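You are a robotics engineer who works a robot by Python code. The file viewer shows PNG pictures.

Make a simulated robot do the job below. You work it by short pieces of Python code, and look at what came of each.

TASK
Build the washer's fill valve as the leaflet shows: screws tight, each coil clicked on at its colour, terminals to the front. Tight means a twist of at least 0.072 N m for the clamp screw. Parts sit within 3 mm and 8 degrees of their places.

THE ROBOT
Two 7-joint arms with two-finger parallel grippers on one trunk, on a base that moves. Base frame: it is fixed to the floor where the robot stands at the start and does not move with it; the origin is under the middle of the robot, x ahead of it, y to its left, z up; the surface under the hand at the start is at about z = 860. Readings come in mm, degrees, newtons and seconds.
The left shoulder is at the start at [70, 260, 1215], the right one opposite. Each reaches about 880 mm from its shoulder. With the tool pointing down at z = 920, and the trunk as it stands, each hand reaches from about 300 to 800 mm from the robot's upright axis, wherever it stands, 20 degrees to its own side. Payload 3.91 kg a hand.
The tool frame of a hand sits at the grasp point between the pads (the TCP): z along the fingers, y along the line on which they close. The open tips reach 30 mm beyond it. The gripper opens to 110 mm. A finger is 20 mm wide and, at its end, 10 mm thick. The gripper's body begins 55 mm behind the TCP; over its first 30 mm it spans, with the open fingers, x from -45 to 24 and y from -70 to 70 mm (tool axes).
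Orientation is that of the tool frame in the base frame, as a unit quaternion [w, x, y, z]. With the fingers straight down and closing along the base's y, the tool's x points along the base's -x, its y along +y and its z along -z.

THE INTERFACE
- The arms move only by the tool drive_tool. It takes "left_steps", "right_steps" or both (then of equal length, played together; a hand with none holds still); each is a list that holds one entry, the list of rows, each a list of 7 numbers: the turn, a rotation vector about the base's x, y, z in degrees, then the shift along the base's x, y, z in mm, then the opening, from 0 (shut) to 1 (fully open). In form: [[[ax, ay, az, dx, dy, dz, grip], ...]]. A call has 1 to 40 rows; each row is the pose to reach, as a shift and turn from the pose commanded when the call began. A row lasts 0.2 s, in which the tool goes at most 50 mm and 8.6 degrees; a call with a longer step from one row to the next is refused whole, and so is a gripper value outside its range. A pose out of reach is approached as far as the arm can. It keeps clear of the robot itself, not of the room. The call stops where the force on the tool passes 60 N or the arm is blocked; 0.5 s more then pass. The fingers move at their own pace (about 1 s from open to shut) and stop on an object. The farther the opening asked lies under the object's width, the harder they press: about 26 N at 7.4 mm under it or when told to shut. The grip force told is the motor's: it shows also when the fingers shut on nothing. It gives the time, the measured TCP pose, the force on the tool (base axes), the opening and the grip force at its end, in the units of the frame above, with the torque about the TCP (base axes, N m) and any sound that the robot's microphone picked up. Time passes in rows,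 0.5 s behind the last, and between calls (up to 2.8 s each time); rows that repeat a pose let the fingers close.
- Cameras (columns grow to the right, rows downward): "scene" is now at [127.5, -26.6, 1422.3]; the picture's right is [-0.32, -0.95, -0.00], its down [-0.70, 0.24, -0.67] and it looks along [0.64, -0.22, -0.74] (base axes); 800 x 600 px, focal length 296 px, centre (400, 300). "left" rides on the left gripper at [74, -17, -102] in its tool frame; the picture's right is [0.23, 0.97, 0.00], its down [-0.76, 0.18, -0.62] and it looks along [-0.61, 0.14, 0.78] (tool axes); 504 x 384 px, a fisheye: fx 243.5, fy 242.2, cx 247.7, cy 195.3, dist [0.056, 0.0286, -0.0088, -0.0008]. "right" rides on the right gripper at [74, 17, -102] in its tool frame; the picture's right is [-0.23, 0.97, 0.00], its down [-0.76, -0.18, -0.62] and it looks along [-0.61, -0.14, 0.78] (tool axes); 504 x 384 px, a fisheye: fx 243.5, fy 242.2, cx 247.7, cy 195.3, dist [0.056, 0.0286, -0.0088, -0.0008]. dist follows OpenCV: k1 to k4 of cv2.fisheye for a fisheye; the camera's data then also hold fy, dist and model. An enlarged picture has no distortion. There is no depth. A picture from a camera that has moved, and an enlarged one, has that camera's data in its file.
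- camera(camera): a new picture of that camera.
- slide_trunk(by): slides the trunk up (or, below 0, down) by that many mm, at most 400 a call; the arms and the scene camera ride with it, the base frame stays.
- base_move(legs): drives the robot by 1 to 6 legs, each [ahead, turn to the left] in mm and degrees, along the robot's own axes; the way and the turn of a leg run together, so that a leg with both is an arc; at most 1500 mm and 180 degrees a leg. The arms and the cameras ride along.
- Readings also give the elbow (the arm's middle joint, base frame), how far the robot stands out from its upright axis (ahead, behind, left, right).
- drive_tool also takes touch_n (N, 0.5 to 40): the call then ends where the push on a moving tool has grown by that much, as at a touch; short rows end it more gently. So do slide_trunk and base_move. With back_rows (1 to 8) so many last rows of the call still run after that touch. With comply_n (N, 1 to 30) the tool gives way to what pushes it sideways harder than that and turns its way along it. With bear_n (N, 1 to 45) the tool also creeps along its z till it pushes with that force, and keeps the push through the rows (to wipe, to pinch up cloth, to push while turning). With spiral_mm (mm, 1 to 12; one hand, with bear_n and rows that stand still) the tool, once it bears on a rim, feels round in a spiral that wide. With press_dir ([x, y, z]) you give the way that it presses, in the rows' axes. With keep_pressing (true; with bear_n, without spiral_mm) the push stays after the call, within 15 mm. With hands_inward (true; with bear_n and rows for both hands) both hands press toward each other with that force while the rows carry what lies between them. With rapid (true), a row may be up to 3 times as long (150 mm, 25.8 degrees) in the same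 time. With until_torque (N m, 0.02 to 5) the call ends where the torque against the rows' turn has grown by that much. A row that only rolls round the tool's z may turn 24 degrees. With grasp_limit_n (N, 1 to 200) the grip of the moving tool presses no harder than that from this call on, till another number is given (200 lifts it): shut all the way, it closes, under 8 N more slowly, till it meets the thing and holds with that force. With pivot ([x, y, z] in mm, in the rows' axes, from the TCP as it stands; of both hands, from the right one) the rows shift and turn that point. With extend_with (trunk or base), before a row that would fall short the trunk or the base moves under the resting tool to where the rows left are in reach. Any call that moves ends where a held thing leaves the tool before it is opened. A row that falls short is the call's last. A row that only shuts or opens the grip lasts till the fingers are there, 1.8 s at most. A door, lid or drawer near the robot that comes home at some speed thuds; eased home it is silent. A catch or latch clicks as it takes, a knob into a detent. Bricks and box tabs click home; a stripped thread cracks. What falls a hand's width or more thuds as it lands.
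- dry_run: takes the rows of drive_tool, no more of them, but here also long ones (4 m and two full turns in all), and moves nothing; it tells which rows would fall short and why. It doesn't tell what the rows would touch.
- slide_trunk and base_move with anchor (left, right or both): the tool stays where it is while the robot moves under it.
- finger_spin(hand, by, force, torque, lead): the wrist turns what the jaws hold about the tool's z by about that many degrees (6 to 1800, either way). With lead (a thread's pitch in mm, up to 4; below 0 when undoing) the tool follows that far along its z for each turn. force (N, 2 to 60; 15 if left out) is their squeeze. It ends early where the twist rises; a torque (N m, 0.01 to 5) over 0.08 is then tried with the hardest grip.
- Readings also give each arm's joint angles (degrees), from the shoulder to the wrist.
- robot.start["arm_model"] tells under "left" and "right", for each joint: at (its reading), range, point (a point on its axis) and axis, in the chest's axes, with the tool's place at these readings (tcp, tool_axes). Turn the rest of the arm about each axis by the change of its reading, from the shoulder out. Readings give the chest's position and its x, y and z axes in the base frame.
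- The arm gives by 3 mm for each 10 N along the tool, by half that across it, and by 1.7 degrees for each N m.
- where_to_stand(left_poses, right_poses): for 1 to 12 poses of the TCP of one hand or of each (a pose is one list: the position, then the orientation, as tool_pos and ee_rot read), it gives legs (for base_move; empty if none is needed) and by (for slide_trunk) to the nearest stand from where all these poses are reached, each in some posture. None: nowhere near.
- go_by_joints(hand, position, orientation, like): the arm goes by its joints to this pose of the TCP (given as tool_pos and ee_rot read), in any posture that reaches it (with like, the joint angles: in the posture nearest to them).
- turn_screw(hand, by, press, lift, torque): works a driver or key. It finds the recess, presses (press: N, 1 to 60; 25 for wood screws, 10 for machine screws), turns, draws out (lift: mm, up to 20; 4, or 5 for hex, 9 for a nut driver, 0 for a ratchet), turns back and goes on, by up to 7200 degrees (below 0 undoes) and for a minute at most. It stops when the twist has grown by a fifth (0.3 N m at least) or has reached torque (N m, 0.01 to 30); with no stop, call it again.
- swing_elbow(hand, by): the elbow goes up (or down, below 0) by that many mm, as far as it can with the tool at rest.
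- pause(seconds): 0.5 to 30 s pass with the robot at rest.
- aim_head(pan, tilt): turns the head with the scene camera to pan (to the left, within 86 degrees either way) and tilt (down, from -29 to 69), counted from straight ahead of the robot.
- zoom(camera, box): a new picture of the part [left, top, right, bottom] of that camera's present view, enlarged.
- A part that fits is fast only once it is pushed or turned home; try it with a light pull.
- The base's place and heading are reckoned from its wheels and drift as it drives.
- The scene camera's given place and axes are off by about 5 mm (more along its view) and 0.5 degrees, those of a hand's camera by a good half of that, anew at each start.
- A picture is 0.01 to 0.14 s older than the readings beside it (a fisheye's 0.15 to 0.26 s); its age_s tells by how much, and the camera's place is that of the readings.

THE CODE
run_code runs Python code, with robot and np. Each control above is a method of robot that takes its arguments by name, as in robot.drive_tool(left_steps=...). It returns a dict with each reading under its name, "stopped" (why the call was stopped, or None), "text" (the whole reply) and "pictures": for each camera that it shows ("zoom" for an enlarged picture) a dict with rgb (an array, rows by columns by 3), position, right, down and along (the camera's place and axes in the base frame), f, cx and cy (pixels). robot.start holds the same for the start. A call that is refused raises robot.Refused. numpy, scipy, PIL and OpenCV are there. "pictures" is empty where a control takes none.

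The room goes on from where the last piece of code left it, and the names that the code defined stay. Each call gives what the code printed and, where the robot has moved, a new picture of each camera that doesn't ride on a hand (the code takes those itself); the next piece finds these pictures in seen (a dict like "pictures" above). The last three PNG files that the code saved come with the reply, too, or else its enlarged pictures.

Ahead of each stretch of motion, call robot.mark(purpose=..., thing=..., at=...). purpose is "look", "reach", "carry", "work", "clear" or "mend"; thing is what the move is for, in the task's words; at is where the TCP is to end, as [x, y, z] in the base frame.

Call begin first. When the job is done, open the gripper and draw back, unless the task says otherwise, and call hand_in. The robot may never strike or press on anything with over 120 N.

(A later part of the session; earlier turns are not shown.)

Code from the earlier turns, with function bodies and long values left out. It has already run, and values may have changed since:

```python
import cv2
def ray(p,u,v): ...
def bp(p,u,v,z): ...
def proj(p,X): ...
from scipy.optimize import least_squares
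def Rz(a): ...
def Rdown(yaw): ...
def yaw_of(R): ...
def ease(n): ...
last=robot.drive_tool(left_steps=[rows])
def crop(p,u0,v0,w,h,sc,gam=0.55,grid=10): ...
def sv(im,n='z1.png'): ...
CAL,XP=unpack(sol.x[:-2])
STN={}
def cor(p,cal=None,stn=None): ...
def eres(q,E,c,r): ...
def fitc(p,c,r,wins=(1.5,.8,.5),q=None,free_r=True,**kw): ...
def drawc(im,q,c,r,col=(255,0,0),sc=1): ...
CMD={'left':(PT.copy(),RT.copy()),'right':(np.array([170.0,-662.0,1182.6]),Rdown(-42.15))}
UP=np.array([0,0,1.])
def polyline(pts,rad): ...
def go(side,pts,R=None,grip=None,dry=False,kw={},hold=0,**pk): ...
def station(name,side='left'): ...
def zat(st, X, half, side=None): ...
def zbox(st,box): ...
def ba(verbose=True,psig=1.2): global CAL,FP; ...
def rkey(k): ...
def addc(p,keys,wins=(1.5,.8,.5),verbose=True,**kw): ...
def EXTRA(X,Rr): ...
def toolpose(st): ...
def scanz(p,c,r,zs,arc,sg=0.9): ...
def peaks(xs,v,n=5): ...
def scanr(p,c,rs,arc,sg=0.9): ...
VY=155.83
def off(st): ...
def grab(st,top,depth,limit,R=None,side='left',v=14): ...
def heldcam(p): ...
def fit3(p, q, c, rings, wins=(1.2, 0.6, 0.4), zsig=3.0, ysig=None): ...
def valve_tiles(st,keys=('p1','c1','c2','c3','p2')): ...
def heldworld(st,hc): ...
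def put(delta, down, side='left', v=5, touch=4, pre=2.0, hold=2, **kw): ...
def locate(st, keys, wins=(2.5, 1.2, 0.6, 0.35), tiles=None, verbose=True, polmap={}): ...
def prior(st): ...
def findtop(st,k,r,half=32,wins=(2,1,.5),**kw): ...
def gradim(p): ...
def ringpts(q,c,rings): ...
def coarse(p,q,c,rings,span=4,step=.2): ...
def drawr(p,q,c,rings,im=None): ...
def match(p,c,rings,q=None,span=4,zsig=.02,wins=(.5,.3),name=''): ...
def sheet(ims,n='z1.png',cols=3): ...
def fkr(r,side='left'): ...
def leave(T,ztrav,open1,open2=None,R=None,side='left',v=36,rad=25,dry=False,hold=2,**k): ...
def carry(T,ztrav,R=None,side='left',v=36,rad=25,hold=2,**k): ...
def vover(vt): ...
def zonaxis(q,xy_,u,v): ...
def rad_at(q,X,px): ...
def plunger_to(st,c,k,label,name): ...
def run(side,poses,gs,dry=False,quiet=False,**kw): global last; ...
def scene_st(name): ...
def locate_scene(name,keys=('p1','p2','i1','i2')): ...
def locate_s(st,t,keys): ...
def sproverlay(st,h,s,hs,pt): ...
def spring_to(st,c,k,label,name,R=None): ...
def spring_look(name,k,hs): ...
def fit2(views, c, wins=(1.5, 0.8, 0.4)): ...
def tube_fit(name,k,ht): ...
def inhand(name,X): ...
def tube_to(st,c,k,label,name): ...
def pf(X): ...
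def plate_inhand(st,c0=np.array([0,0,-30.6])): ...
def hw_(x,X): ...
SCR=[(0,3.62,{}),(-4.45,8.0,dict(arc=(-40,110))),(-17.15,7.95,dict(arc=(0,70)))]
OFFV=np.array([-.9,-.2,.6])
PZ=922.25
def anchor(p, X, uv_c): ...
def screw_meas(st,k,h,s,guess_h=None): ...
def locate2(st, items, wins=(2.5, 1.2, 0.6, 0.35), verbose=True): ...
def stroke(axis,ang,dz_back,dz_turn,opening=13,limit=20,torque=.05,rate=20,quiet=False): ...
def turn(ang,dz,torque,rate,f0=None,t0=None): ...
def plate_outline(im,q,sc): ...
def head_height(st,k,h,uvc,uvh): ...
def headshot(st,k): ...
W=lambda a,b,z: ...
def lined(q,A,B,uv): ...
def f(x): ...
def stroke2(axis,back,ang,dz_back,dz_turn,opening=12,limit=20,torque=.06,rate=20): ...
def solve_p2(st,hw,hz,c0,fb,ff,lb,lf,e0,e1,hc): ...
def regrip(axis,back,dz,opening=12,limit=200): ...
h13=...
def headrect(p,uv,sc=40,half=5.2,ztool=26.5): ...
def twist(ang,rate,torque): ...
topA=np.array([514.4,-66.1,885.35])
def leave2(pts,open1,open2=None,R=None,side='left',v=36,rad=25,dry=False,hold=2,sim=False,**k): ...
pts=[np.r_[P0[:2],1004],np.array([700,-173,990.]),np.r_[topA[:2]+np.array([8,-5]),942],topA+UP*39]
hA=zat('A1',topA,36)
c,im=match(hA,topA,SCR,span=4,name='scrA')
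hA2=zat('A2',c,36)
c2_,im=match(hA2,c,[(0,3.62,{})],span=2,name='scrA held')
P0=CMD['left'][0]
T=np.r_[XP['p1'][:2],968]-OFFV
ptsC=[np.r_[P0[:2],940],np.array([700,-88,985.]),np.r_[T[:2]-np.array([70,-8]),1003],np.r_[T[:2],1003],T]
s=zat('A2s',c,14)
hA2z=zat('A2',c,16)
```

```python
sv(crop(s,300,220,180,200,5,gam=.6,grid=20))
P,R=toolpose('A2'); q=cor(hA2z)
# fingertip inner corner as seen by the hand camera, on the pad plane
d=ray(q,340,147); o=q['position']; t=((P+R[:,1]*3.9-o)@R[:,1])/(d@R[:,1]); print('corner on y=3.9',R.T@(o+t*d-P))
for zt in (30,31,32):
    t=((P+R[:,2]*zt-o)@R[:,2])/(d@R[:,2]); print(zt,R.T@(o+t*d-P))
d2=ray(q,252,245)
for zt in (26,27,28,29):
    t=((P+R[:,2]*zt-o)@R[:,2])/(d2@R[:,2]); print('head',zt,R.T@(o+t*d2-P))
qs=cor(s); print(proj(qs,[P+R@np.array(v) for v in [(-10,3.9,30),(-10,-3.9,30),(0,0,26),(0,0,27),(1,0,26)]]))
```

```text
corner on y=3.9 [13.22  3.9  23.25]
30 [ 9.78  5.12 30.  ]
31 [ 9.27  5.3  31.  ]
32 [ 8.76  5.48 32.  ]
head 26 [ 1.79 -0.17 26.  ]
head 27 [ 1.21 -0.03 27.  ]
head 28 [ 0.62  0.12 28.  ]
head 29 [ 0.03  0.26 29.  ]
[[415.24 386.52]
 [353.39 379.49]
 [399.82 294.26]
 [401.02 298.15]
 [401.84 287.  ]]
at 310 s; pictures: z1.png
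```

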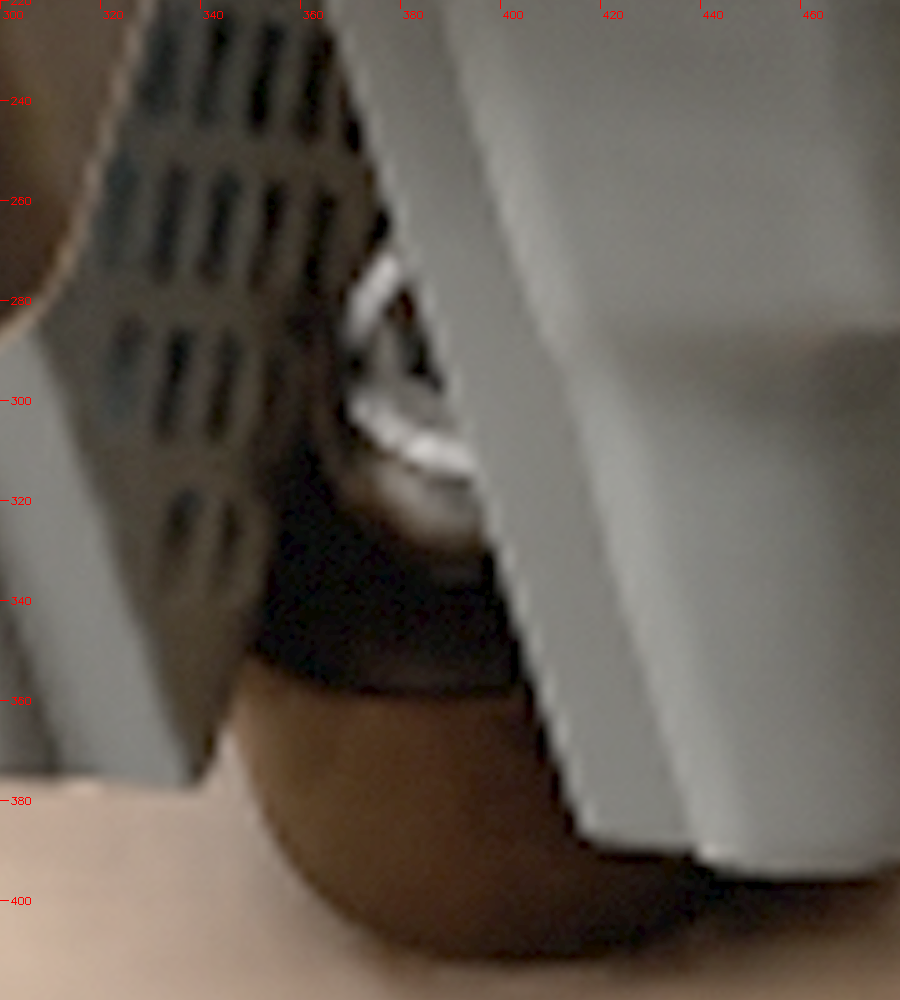

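```python
robot.mark(purpose='carry',thing='second clamp screw',at=[870,-107,957])
go('left',ptsC,v=36,rad=14,ease_out=.4,hold=3)
station('B1'); prior('B1'); X1=np.r_[XP['p1'][:2],PZ]
hB=zat('B1',X1+UP*8,34); sB=locate_scene('B1s',keys=('i1','i2')); sB=zat('B1s',X1+UP*10,14)
sheet([crop(hB,0,0,480,480,2,gam=.7,grid=50),crop(sB,200,100,400,400,2.3,gam=.6,grid=50)])
```

```text
t 313.8 stopped None | P [ 869.5 -105.8  968.4] nl [860.1 165.8 968.4] yaw 156.3 tilt [0.25 0.07] | F [0.1, 0.0, 0.9] T [0.02, -0.01, -0.02] open 7.8 gf 19.7
   q [107.0, 34.2, -134.4, 57.1, -67.2, 29.9, -48.0] elbow [ 633.  249. 1289.] chest z 1213.2
   >> left joints allow a turn about the tool's z of: [130.0, -230.0]
   cmd [ 870.52 -107.08  967.4 ] meas-cmd [-1.02  1.28  1.  ]
B1s [-0.49  3.88  0.31  0.28  0.01 -0.05] {'i1': (69, 0.96), 'i2': (70, 0.93)}
at 314 s; pictures: scene, z1.png
```

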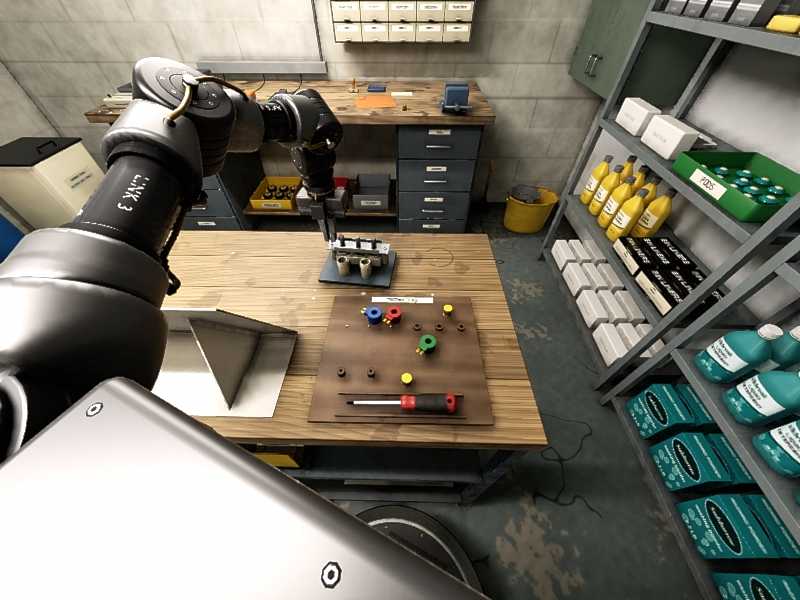

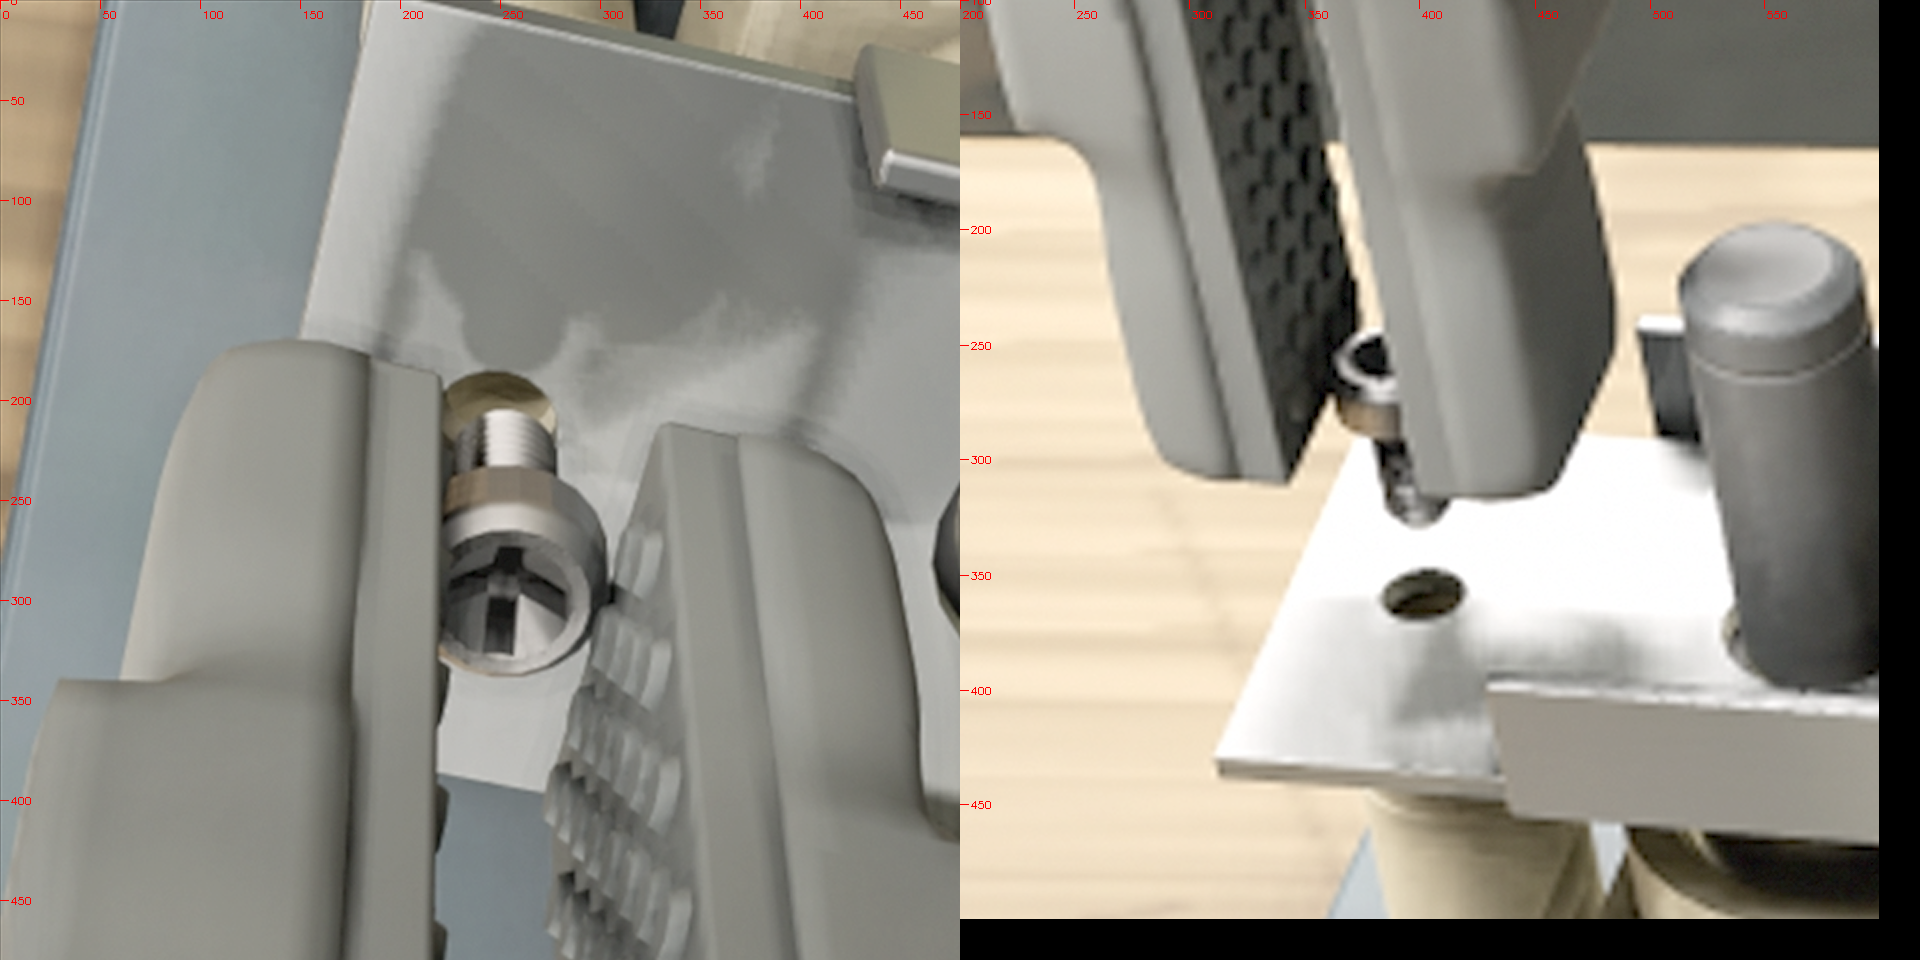

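```python
dB=screw_meas('B1','p1',hB,sB); print(off('B1'))
```

```text
hole hand [ 869.68 -106.76  922.25] d [ 0.06  0.52 -0.  ] {'n': 37, 'ok': 30, 'rms': 0.5}
hole scene [ 868.93 -106.72  922.25] d [-0.69  0.56  0.  ] {'n': 72, 'ok': 72, 'rms': 0.18}
top hand [ 871.3  -108.14  941.43] d [ 1.46 -0.48 -0.  ] {'n': 57, 'ok': 39, 'rms': 0.66}
top-hole [ 1.82 -0.88 19.42] [(40, 0.24), (16, 1.29), (15, 0.53), (11, 0.4)] in hand [ -1.66   0.01 -26.26]
[-0.71 -0.45  0.53]
at 314 s; pictures: z1.png
```

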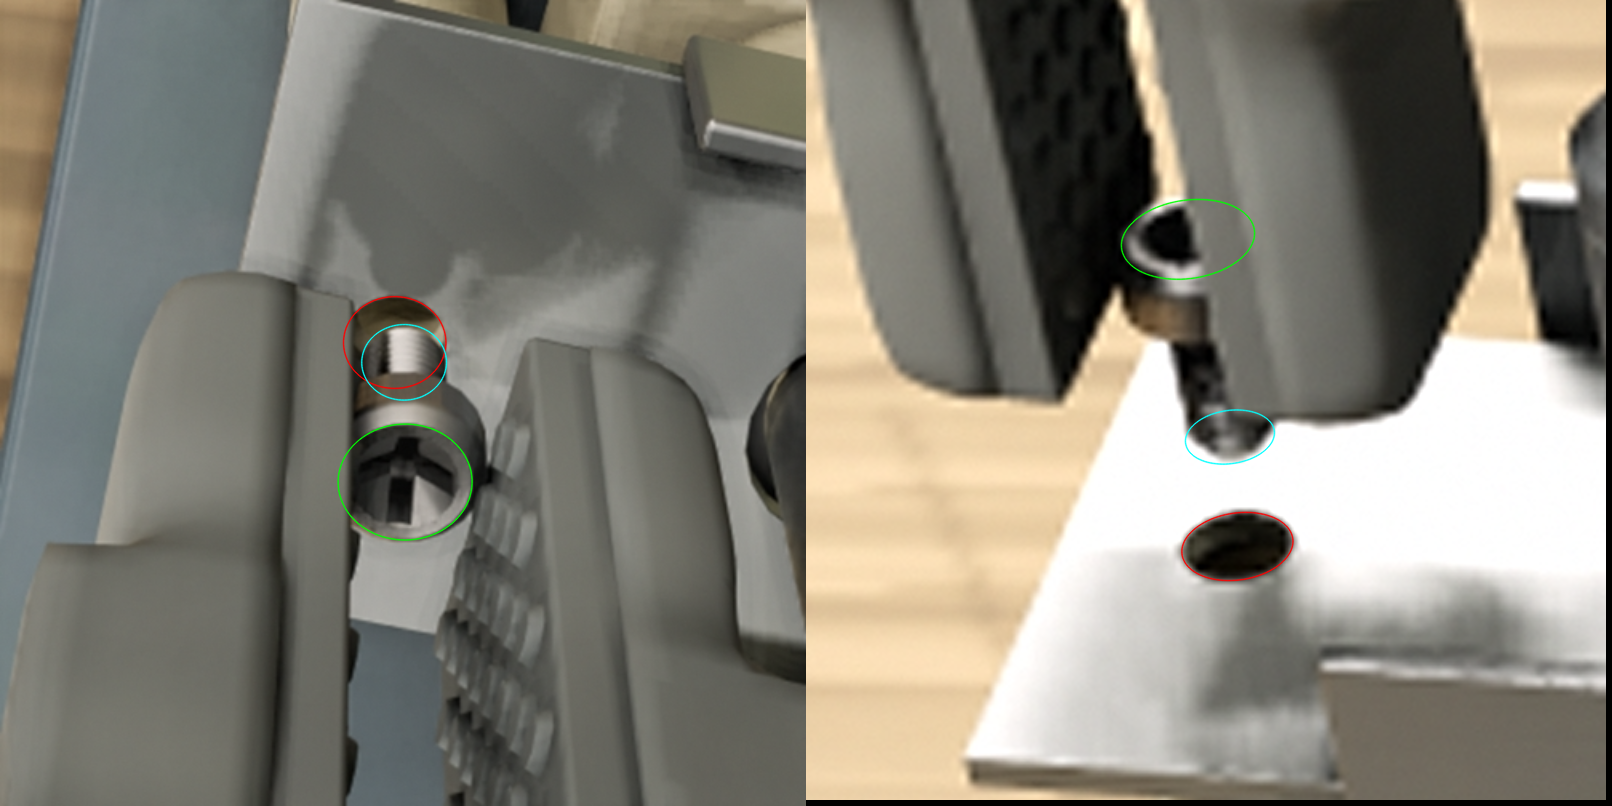

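```python
put(np.array([-1.71,0.81]),12.5,v=2,pre=3,touch=3)
station('B2'); prior('B2'); hB2=zat('B2',X1+UP*6,34); scene_st('B2s'); STN['B2s']=STN['B1s'].copy(); sB2=zat('B2s',X1+UP*10,14)
sheet([crop(hB2,0,0,480,480,2,gam=.7,grid=50),crop(sB2,200,100,400,400,2.3,gam=.6,grid=50)])
```

```text
t 316.2 stopped stopped in row 10 (left hand): the force on the tool changed by as much as was asked; the commanded pose now lies on the row's line, as far along as the tool got | P [ 868.5 -105.9  958.4] nl [859.2 165.4 958.4] yaw 156.3 tilt [0.27 0.18] | F [-0.8, 1.1, 0.1] T [0.0, 0.04, 0.01] open 7.8 gf 19.8
   q [105.0, 34.9, -130.9, 56.5, -69.1, 27.4, -49.4] elbow [ 634.  251. 1276.] chest z 1210.5
   >> left joints allow a turn about the tool's z of: [130.0, -230.0] / stopped in row 10 (left hand): the force on the tool changed by as much as was asked; the commanded pose now lies on the row's line, as far along as the tool got
   cmd [ 868.81 -106.27  958.4 ] meas-cmd [-0.31  0.37  0.  ]
at 316 s; pictures: scene, z1.png
```

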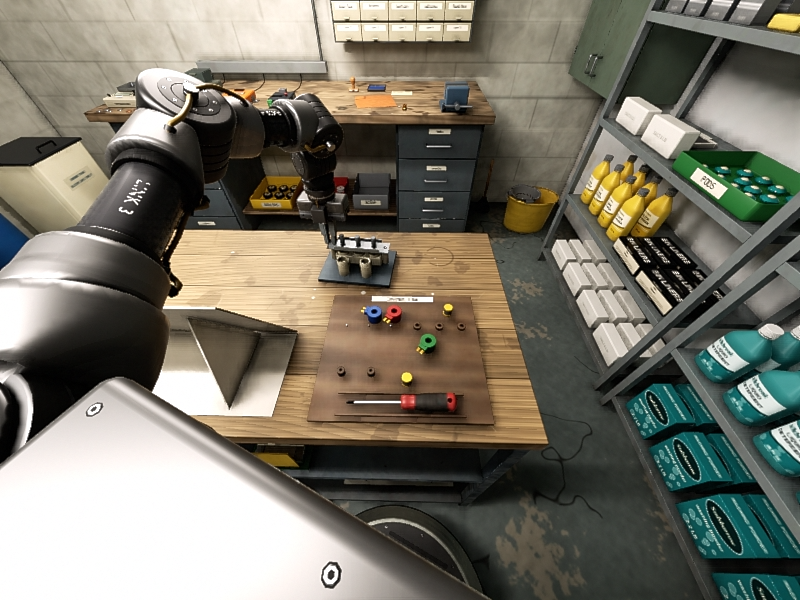

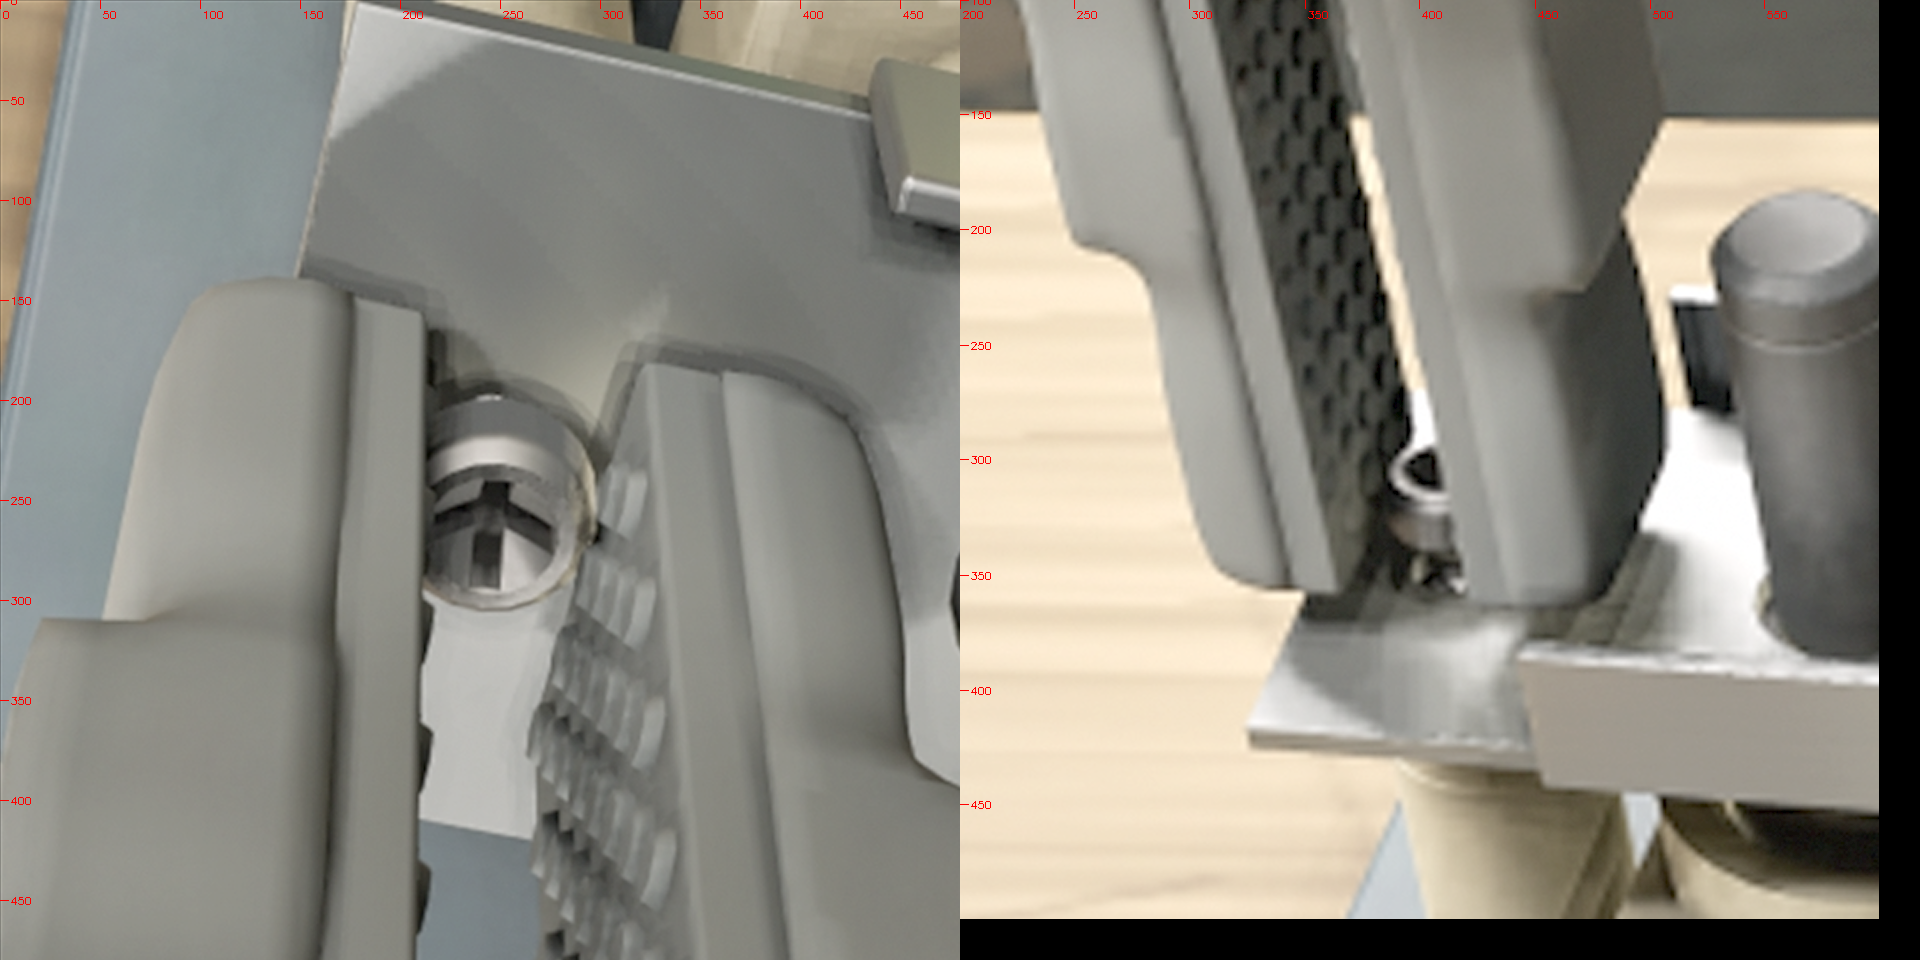

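```python
c=np.r_[XP['c2'][:2],PZ]
st='B2'; prior(st); x0=STN[st].copy()
def f(x):
    q=cor(hB2,stn={st:x})
    r=list((proj(q,[W(20,82,0),W(21.7,60,10),W(20,60,10)])-np.array([(178,0.5),(452,89),(450,106)])).ravel())
    r+=[lined(q,W(20,82,0),W(-20,82,0),(149,137)),lined(q,W(-20,82,0),W(-20,0,0),(210,409)),lined(q,W(20,82,0),W(20,0,0),(434,59))]
    return np.r_[np.array(r)/1.,(x-x0)/np.array([3,3,1.5,.4,.4,.8])]
s_=least_squares(f,x0); STN[st]=s_.x; print(s_.fun.round(1))
Z=zonaxis(cor(hB2),X1,247,268.5); P,R=toolpose(st); print('head',Z-X1,'TCP',P-X1,yaw_of(R),'inhand',inhand(st,Z),'off',off(st))
print(heldworld(st,np.array([-1.66,0,-26.26]))-X1)
```

```text
[ 1.6 -0.1  1.  -0.1 -3.4  2.1  0.4 -1.2  3.2 -0.2 -0.3  0.1  0.   0.9  1.1]
head [-0.06 -0.38  6.61] TCP [-0.49  0.56 35.36] 155.64743479346728 inhand [ -0.56   0.4  -28.76] off [ 0.32 -0.45 -0.79]
[ 1.1  -0.44  9.11]
at 316 s; pictures: none, as the robot has not moved
```

```python
cS=bp(cor(sB2),326,417,PZ) if True else None
cB1=bp(cor(sB),311.5,429.5,PZ); print('corner B1',cB1-W(-20,82,0),'B2',cS-W(-20,82,0))
anchor(sB2,cB1,cS); print(bp(cor(sB2),326,417,PZ)-cB1)
# hand view: anchor by the plate's front corner as seen in B1
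sheet([crop(hB,150,-20,100,60,8,grid=10),crop(hB2,150,-20,100,60,8,grid=10),crop(hB,410,10,90,110,8,grid=10),crop(hB2,410,10,90,110,8,grid=10)],cols=2)
```

```text
corner B1 [-0.34 -0.37  0.  ] B2 [-0.63 -0.51  0.  ]
[ 0. -0.  0.]
at 316 s; pictures: z1.png
```

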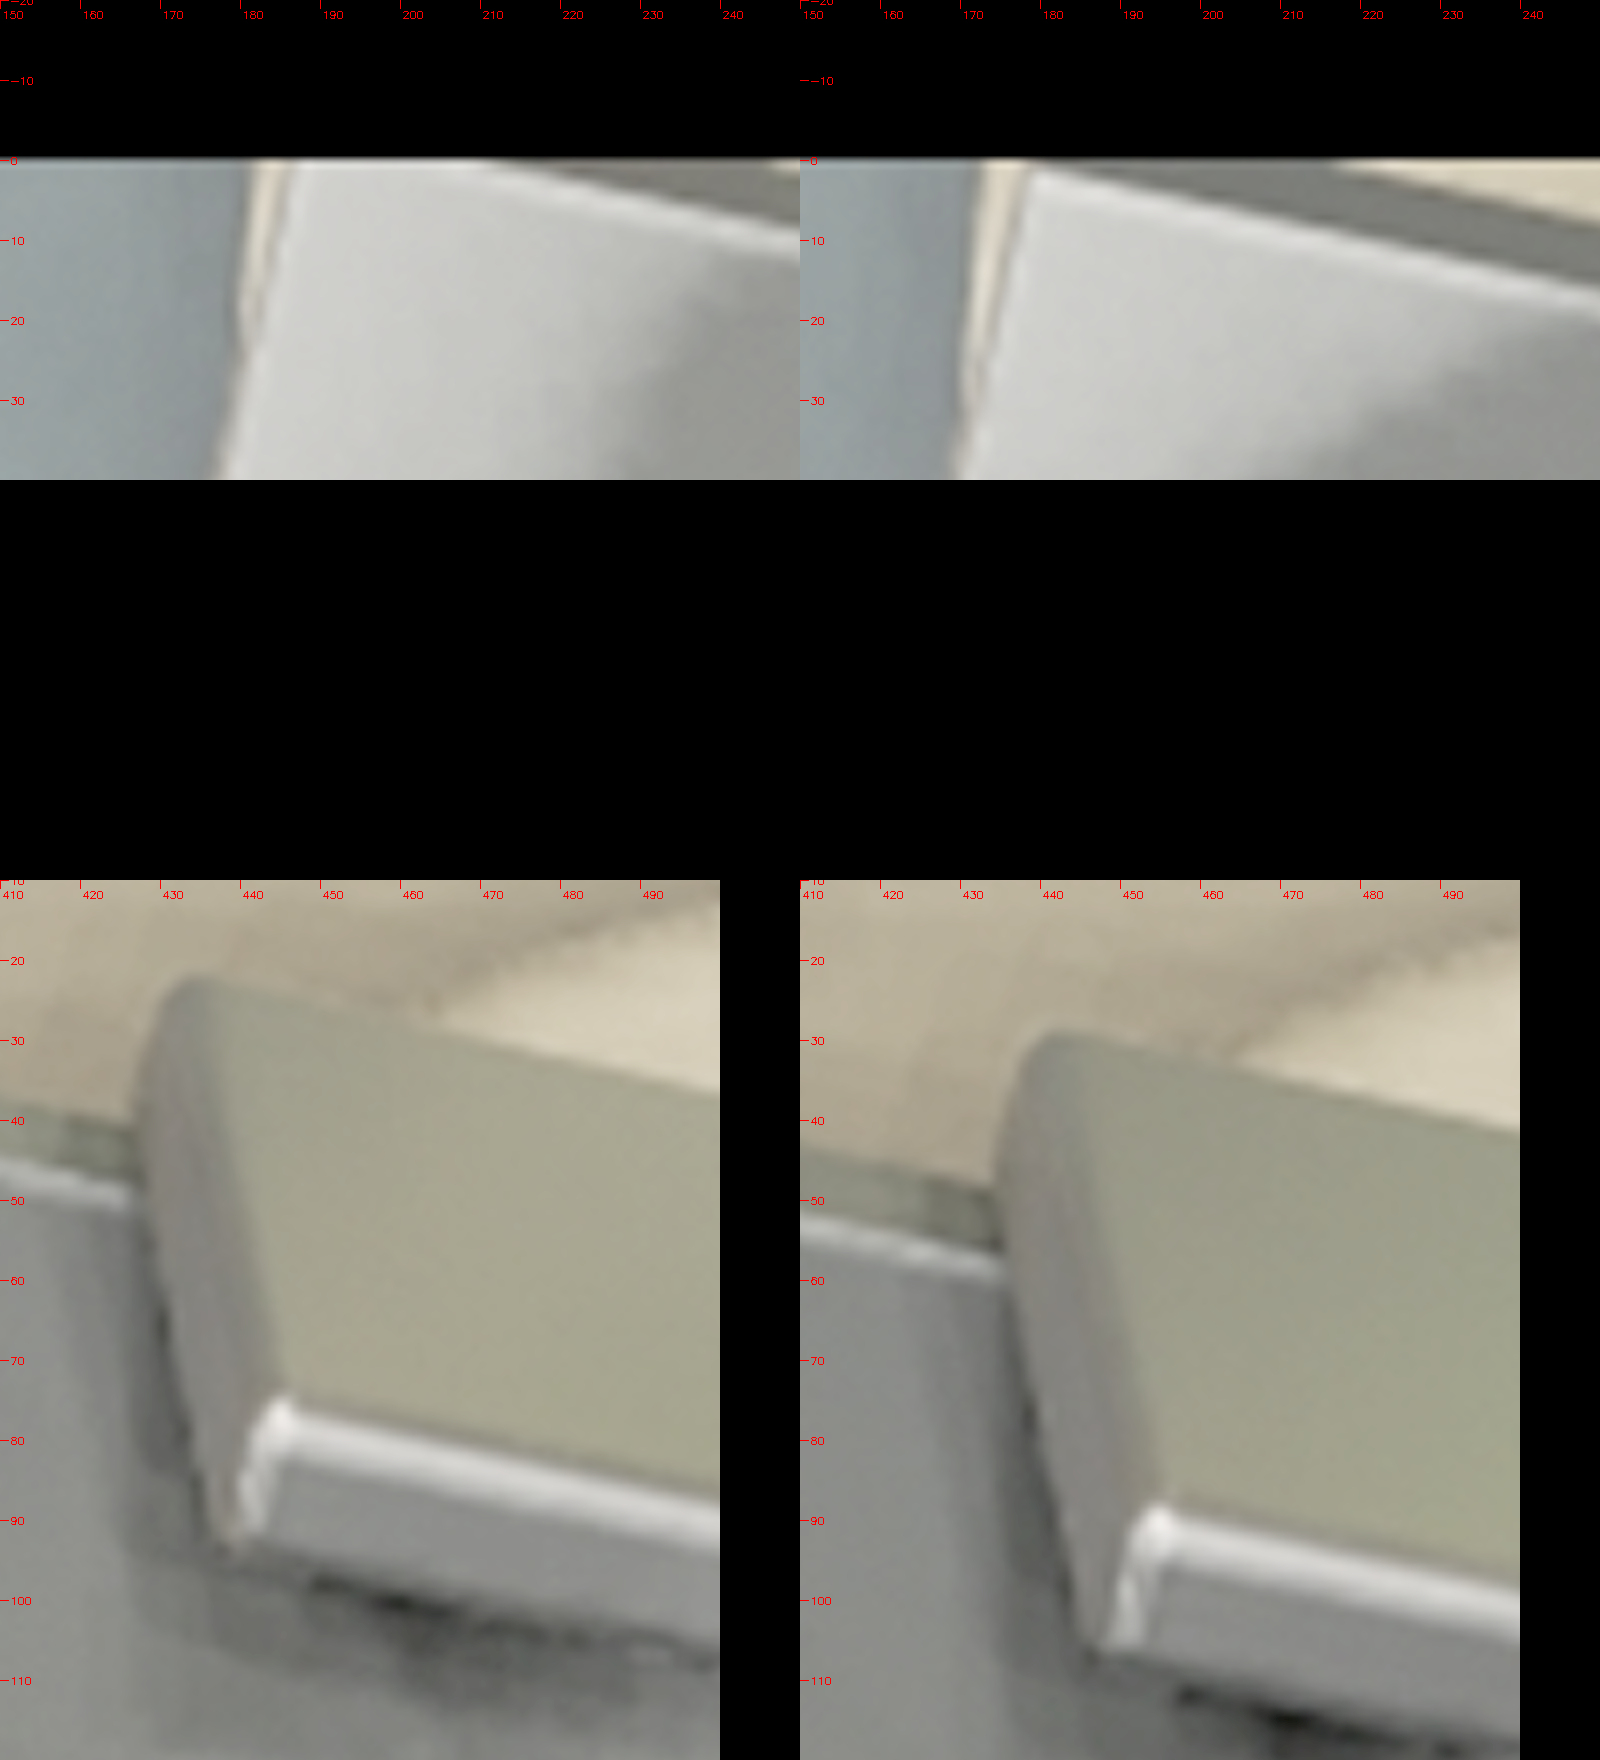

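```python
q1=cor(hB); Fs=[bp(q1,445.3,76.5,PZ+10),bp(q1,434,22,PZ-1.8),bp(q1,187.5,-5.3,PZ)]; uvs=np.array([(455,90),(442,28.7),(178.5,.3)])
A_,B_=bp(q1,219,386.5,PZ),bp(q1,272,396,PZ)
prior('B2'); x0=STN['B2'].copy(); x0[3:]=STN['B1'][3:]
def f(x):
    q=cor(hB2,stn={'B2':x})
    return np.r_[(proj(q,Fs)-uvs).ravel()/.7,lined(q,A_,B_,(210,409))/.7,lined(q,A_,B_,(266,419))/.7,(x-x0)/np.array([3,3,2,.2,.2,.3])]
s_=least_squares(f,x0); STN['B2']=s_.x; print(s_.fun.round(1)); print('TCP',toolpose('B2')[0]-X1,'off',off('B2'))
top,info=fit2([(hB2,[(0,3.62,dict(arc=(30,130))),(0,3.62,dict(arc=(180,40)))]),(sB2,[(0,3.62,dict(arc=(180,70))),(0,3.62,dict(arc=(0,70),pol=-1))])],heldworld('B2',np.array([-1.66,0,-26.26])),wins=(1,.6,.35))
print('top-hole',top-X1,info,'in hand',inhand('B2',top))
im=cv2.resize(hB2['rgb'],None,fx=1.6,fy=1.6); im2=cv2.resize(sB2['rgb'],None,fx=3,fy=3,interpolation=cv2.INTER_CUBIC)
for I,p,sc in ((im,hB2,1.6),(im2,sB2,3)):
    drawc(I,cor(p),X1,3.07,(255,0,0),sc); drawc(I,cor(p),top,3.62,(0,255,0),sc)
u,v_=(proj(cor(sB2),X1+UP*10)[0]*3).astype(int); sheet([im,im2[v_-400:v_+400,u-400:u+400]])
```

```text
[-0.3 -0.4  0.  -0.   0.4  0.1 -0.3 -0.   0.3 -0.4  0.3 -0.5  0.2 -0.3]
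TCP [-0.8   0.1  34.88] off [ 0.01 -0.91 -1.27]
top-hole [ 0.76 -0.48  8.03] [(41, 0.32), (16, 1.43), (8, 0.86), (15, 0.33)] in hand [ -1.6    0.04 -26.86]
at 316 s; pictures: z1.png
```

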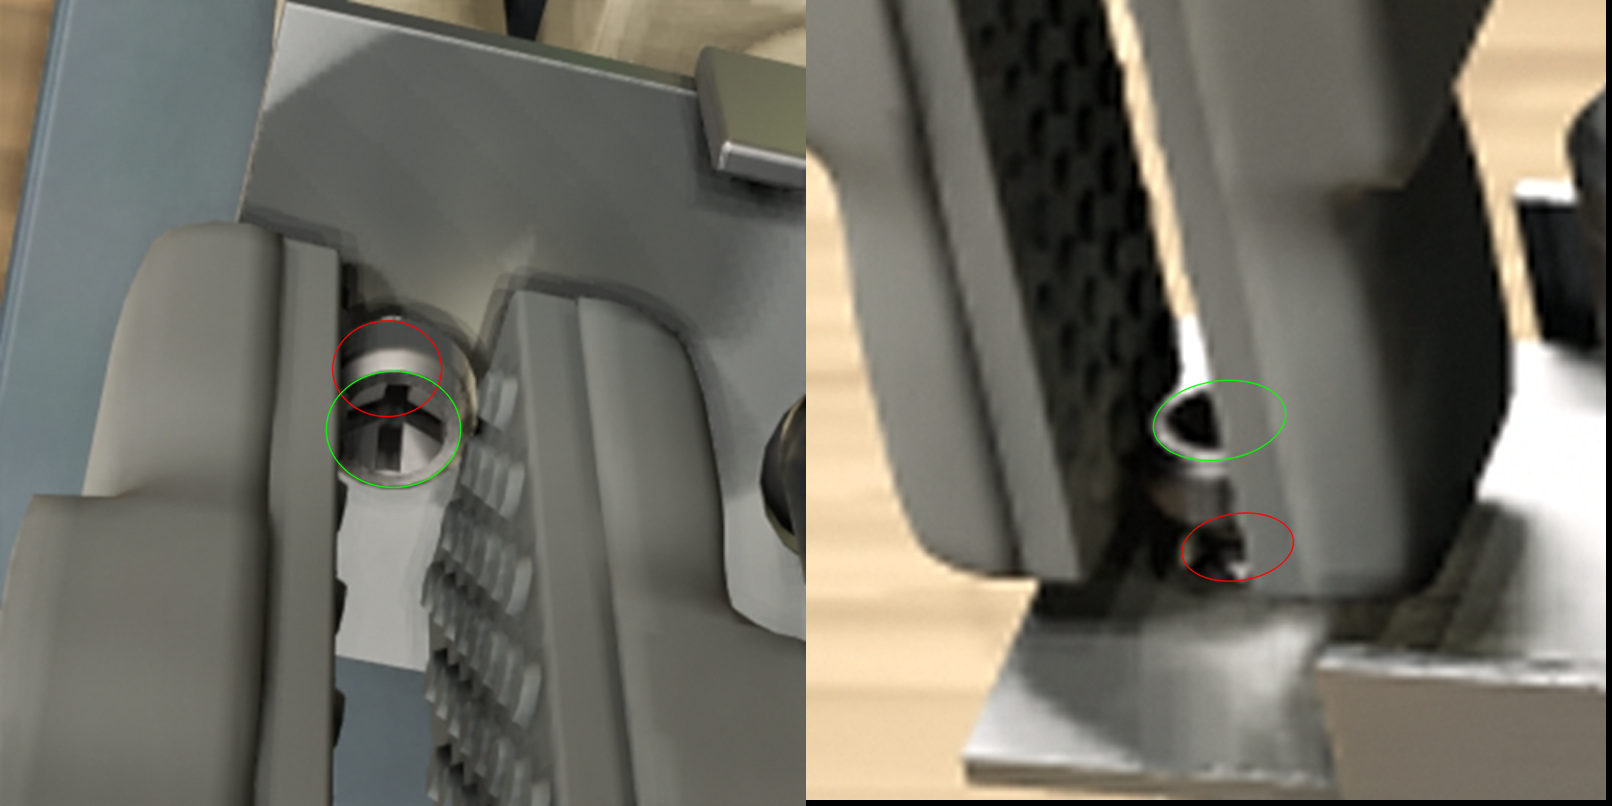

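```python
P0,R0=CMD['left']; P0=np.r_[P0[:2],956.6]; CMD['left']=(P0,R0)
AX1=P0[:2]+1.6*R0[:2,0]; print(AX1)
robot.mark(purpose='work',thing='second clamp screw: turn it in',at=[870.3,-106.9,953.5])
n=9; s_=ease(n); A3=np.r_[AX1,P0[2]]
poses=[(A3+Rz(-110*si)@(P0-A3)-UP*1.3*min(1,(i+1)/3),Rz(-110*si)@R0) for i,si in enumerate(s_)]
run('left',poses,[0]*n,until_torque=.07)
def shot(st,X):
    station(st); prior(st); return zat(st,X+UP*4,16)
g1=shot('B3',X1)
if last['stopped'] is None:
    regrip(AX1,305,0.3,opening=12.5,limit=20); g2=shot('B4',X1)
    if 7.3<last['left_opening']<9:
        turn(305,0.6,0.07,20); g3=shot('B5',X1)
        sheet([crop(g,100,60,330,360,2,gam=.7,grid=50) for g in (g1,g2,g3)])
```

```text
[ 870.27 -106.92]
t 318.6 stopped None | P [ 871.5 -105.7  956.1] nl [861.9 166.5 956.1] yaw 45.8 tilt [ 0.24 -0.27] | F [2.8, -0.8, 2.5] T [-0.04, -0.05, -0.01] open 7.8 gf 19.2
   q [106.4, 34.3, -135.6, 57.5, -65.0, 30.2, -157.5] elbow [ 638.  252. 1284.] chest z 1211.4
   >> left joints allow a turn about the tool's z of: [20.0, -340.0]
   cmd [ 871.38 -105.77  955.3 ] meas-cmd [0.12 0.07 0.8 ]
t 323.9 stopped None | P [ 869.2 -107.   954.6] nl [860.2 164.6 954.6] yaw -8.9 tilt [-0.23  0.02] | F [0.3, -0.1, 0.1] T [-0.03, 0.03, 0.02] open 7.8 gf 20.1
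   q [100.5, 35.5, -120.2, 51.1, -76.4, 21.7, 139.1] elbow [ 638.  251. 1257.] chest z 1213.1
   >> left joints allow a turn about the tool's z of: [320.0, -30.0]
at grip F None T None
t 328.4 stopped None | P [ 869.3 -106.8  954. ] nl [860.2 164.8 954. ] yaw 46.0 tilt [ 0.13 -0.32] | F [2.8, 0.1, 1.0] T [-0.06, -0.07, -0.02] open 7.8 gf 19.4
   q [106.2, 34.4, -135.7, 58.2, -64.3, 29.9, -156.5] elbow [ 635.  253. 1280.] chest z 1213.2
   >> left joints allow a turn about the tool's z of: [20.0, -340.0]
at 328 s; pictures: scene, z1.png
```

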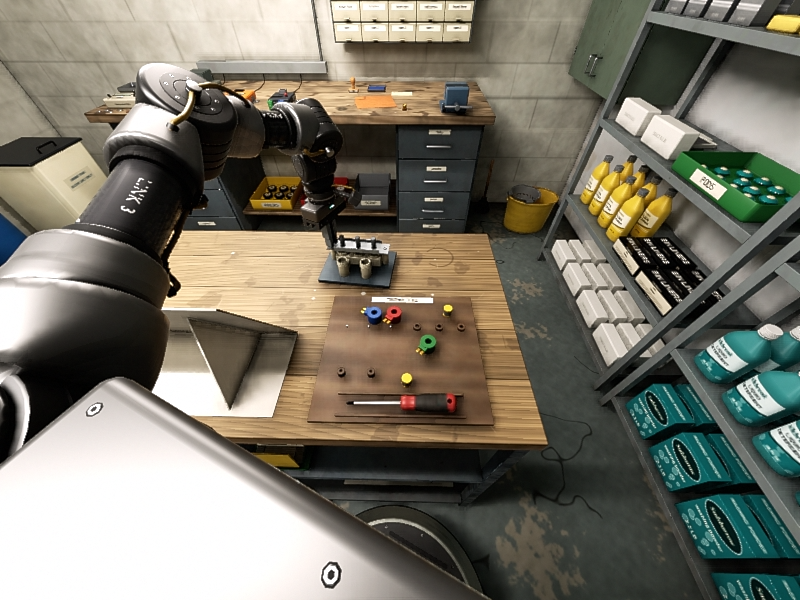

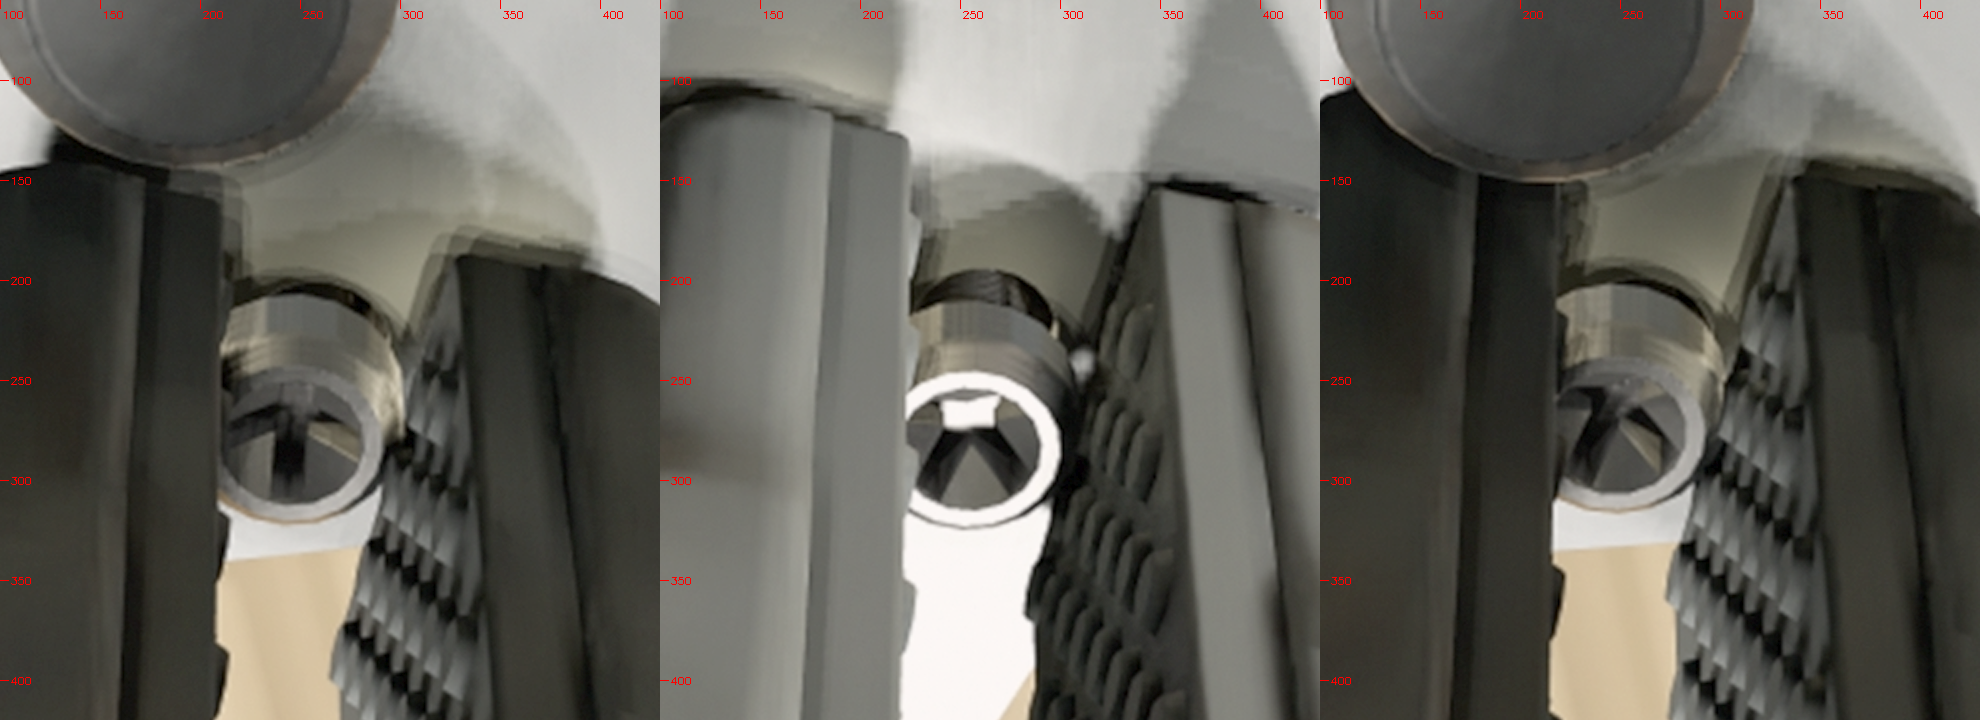

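```python
gs_=[g3]
for z0 in (954.6,954.3):
    regrip(AX1,305,CMD['left'][0][2]-z0,opening=12.5,limit=20)
    if not 7.3<last['left_opening']<9: break
    turn(305,0.6,0.07,21); gs_.append(shot('B%d'%(5+len(gs_)),X1))
    if last['stopped']: break
sheet([crop(g,100,60,330,360,2,gam=.7,grid=50) for g in gs_])
```

```text
t 333.7 stopped None | P [ 869.3 -105.7  954.9] nl [859.9 165.9 954.9] yaw -8.8 tilt [0. 0.] | F [3.0, 0.0, 0.7] T [-0.01, -0.04, 0.05] open 7.9 gf 19.5
   q [100.7, 35.8, -120.3, 51.9, -76.1, 21.5, 139.7] elbow [ 638.  252. 1258.] chest z 1213.6
   >> left joints allow a turn about the tool's z of: [320.0, -30.0]
at grip F None T None
t 338.0 stopped None | P [ 869.7 -107.8  955.4] nl [860.9 164.  955.4] yaw 46.3 tilt [ 0.18 -0.42] | F [-0.4, -0.9, 1.4] T [-0.02, -0.01, -0.02] open 7.8 gf 19.8
   q [107.2, 34.0, -137.7, 58.6, -63.1, 31.2, -155.4] elbow [ 634.  247. 1284.] chest z 1209.1
   >> left joints allow a turn about the tool's z of: [20.0, -340.0]
t 343.3 stopped None | P [ 869.7 -107.4  955.9] nl [860.8 164.4 955.9] yaw -8.6 tilt [-0.01 -0.11] | F [-0.1, -0.1, 0.2] T [0.04, -0.02, 0.04] open 8.3 gf 18.1
   q [101.7, 35.5, -122.3, 52.2, -75.2, 23.1, 140.4] elbow [ 635.  252. 1261.] chest z 1211.1
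   >> left joints allow a turn about the tool's z of: [320.0, -30.0]
at grip F None T None
t 347.6 stopped None | P [ 869.8 -107.8  955.2] nl [861.  164.  955.2] yaw 46.2 tilt [ 0.15 -0.06] | F [1.4, 0.8, 1.7] T [0.04, -0.04, -0.01] open 8.2 gf 20.3
   q [105.4, 34.3, -134.4, 57.0, -65.6, 29.5, -157.7] elbow [ 634.  250. 1282.] chest z 1214.5
   >> left joints allow a turn about the tool's z of: [20.0, -340.0]
at 348 s; pictures: scene, z1.png
```

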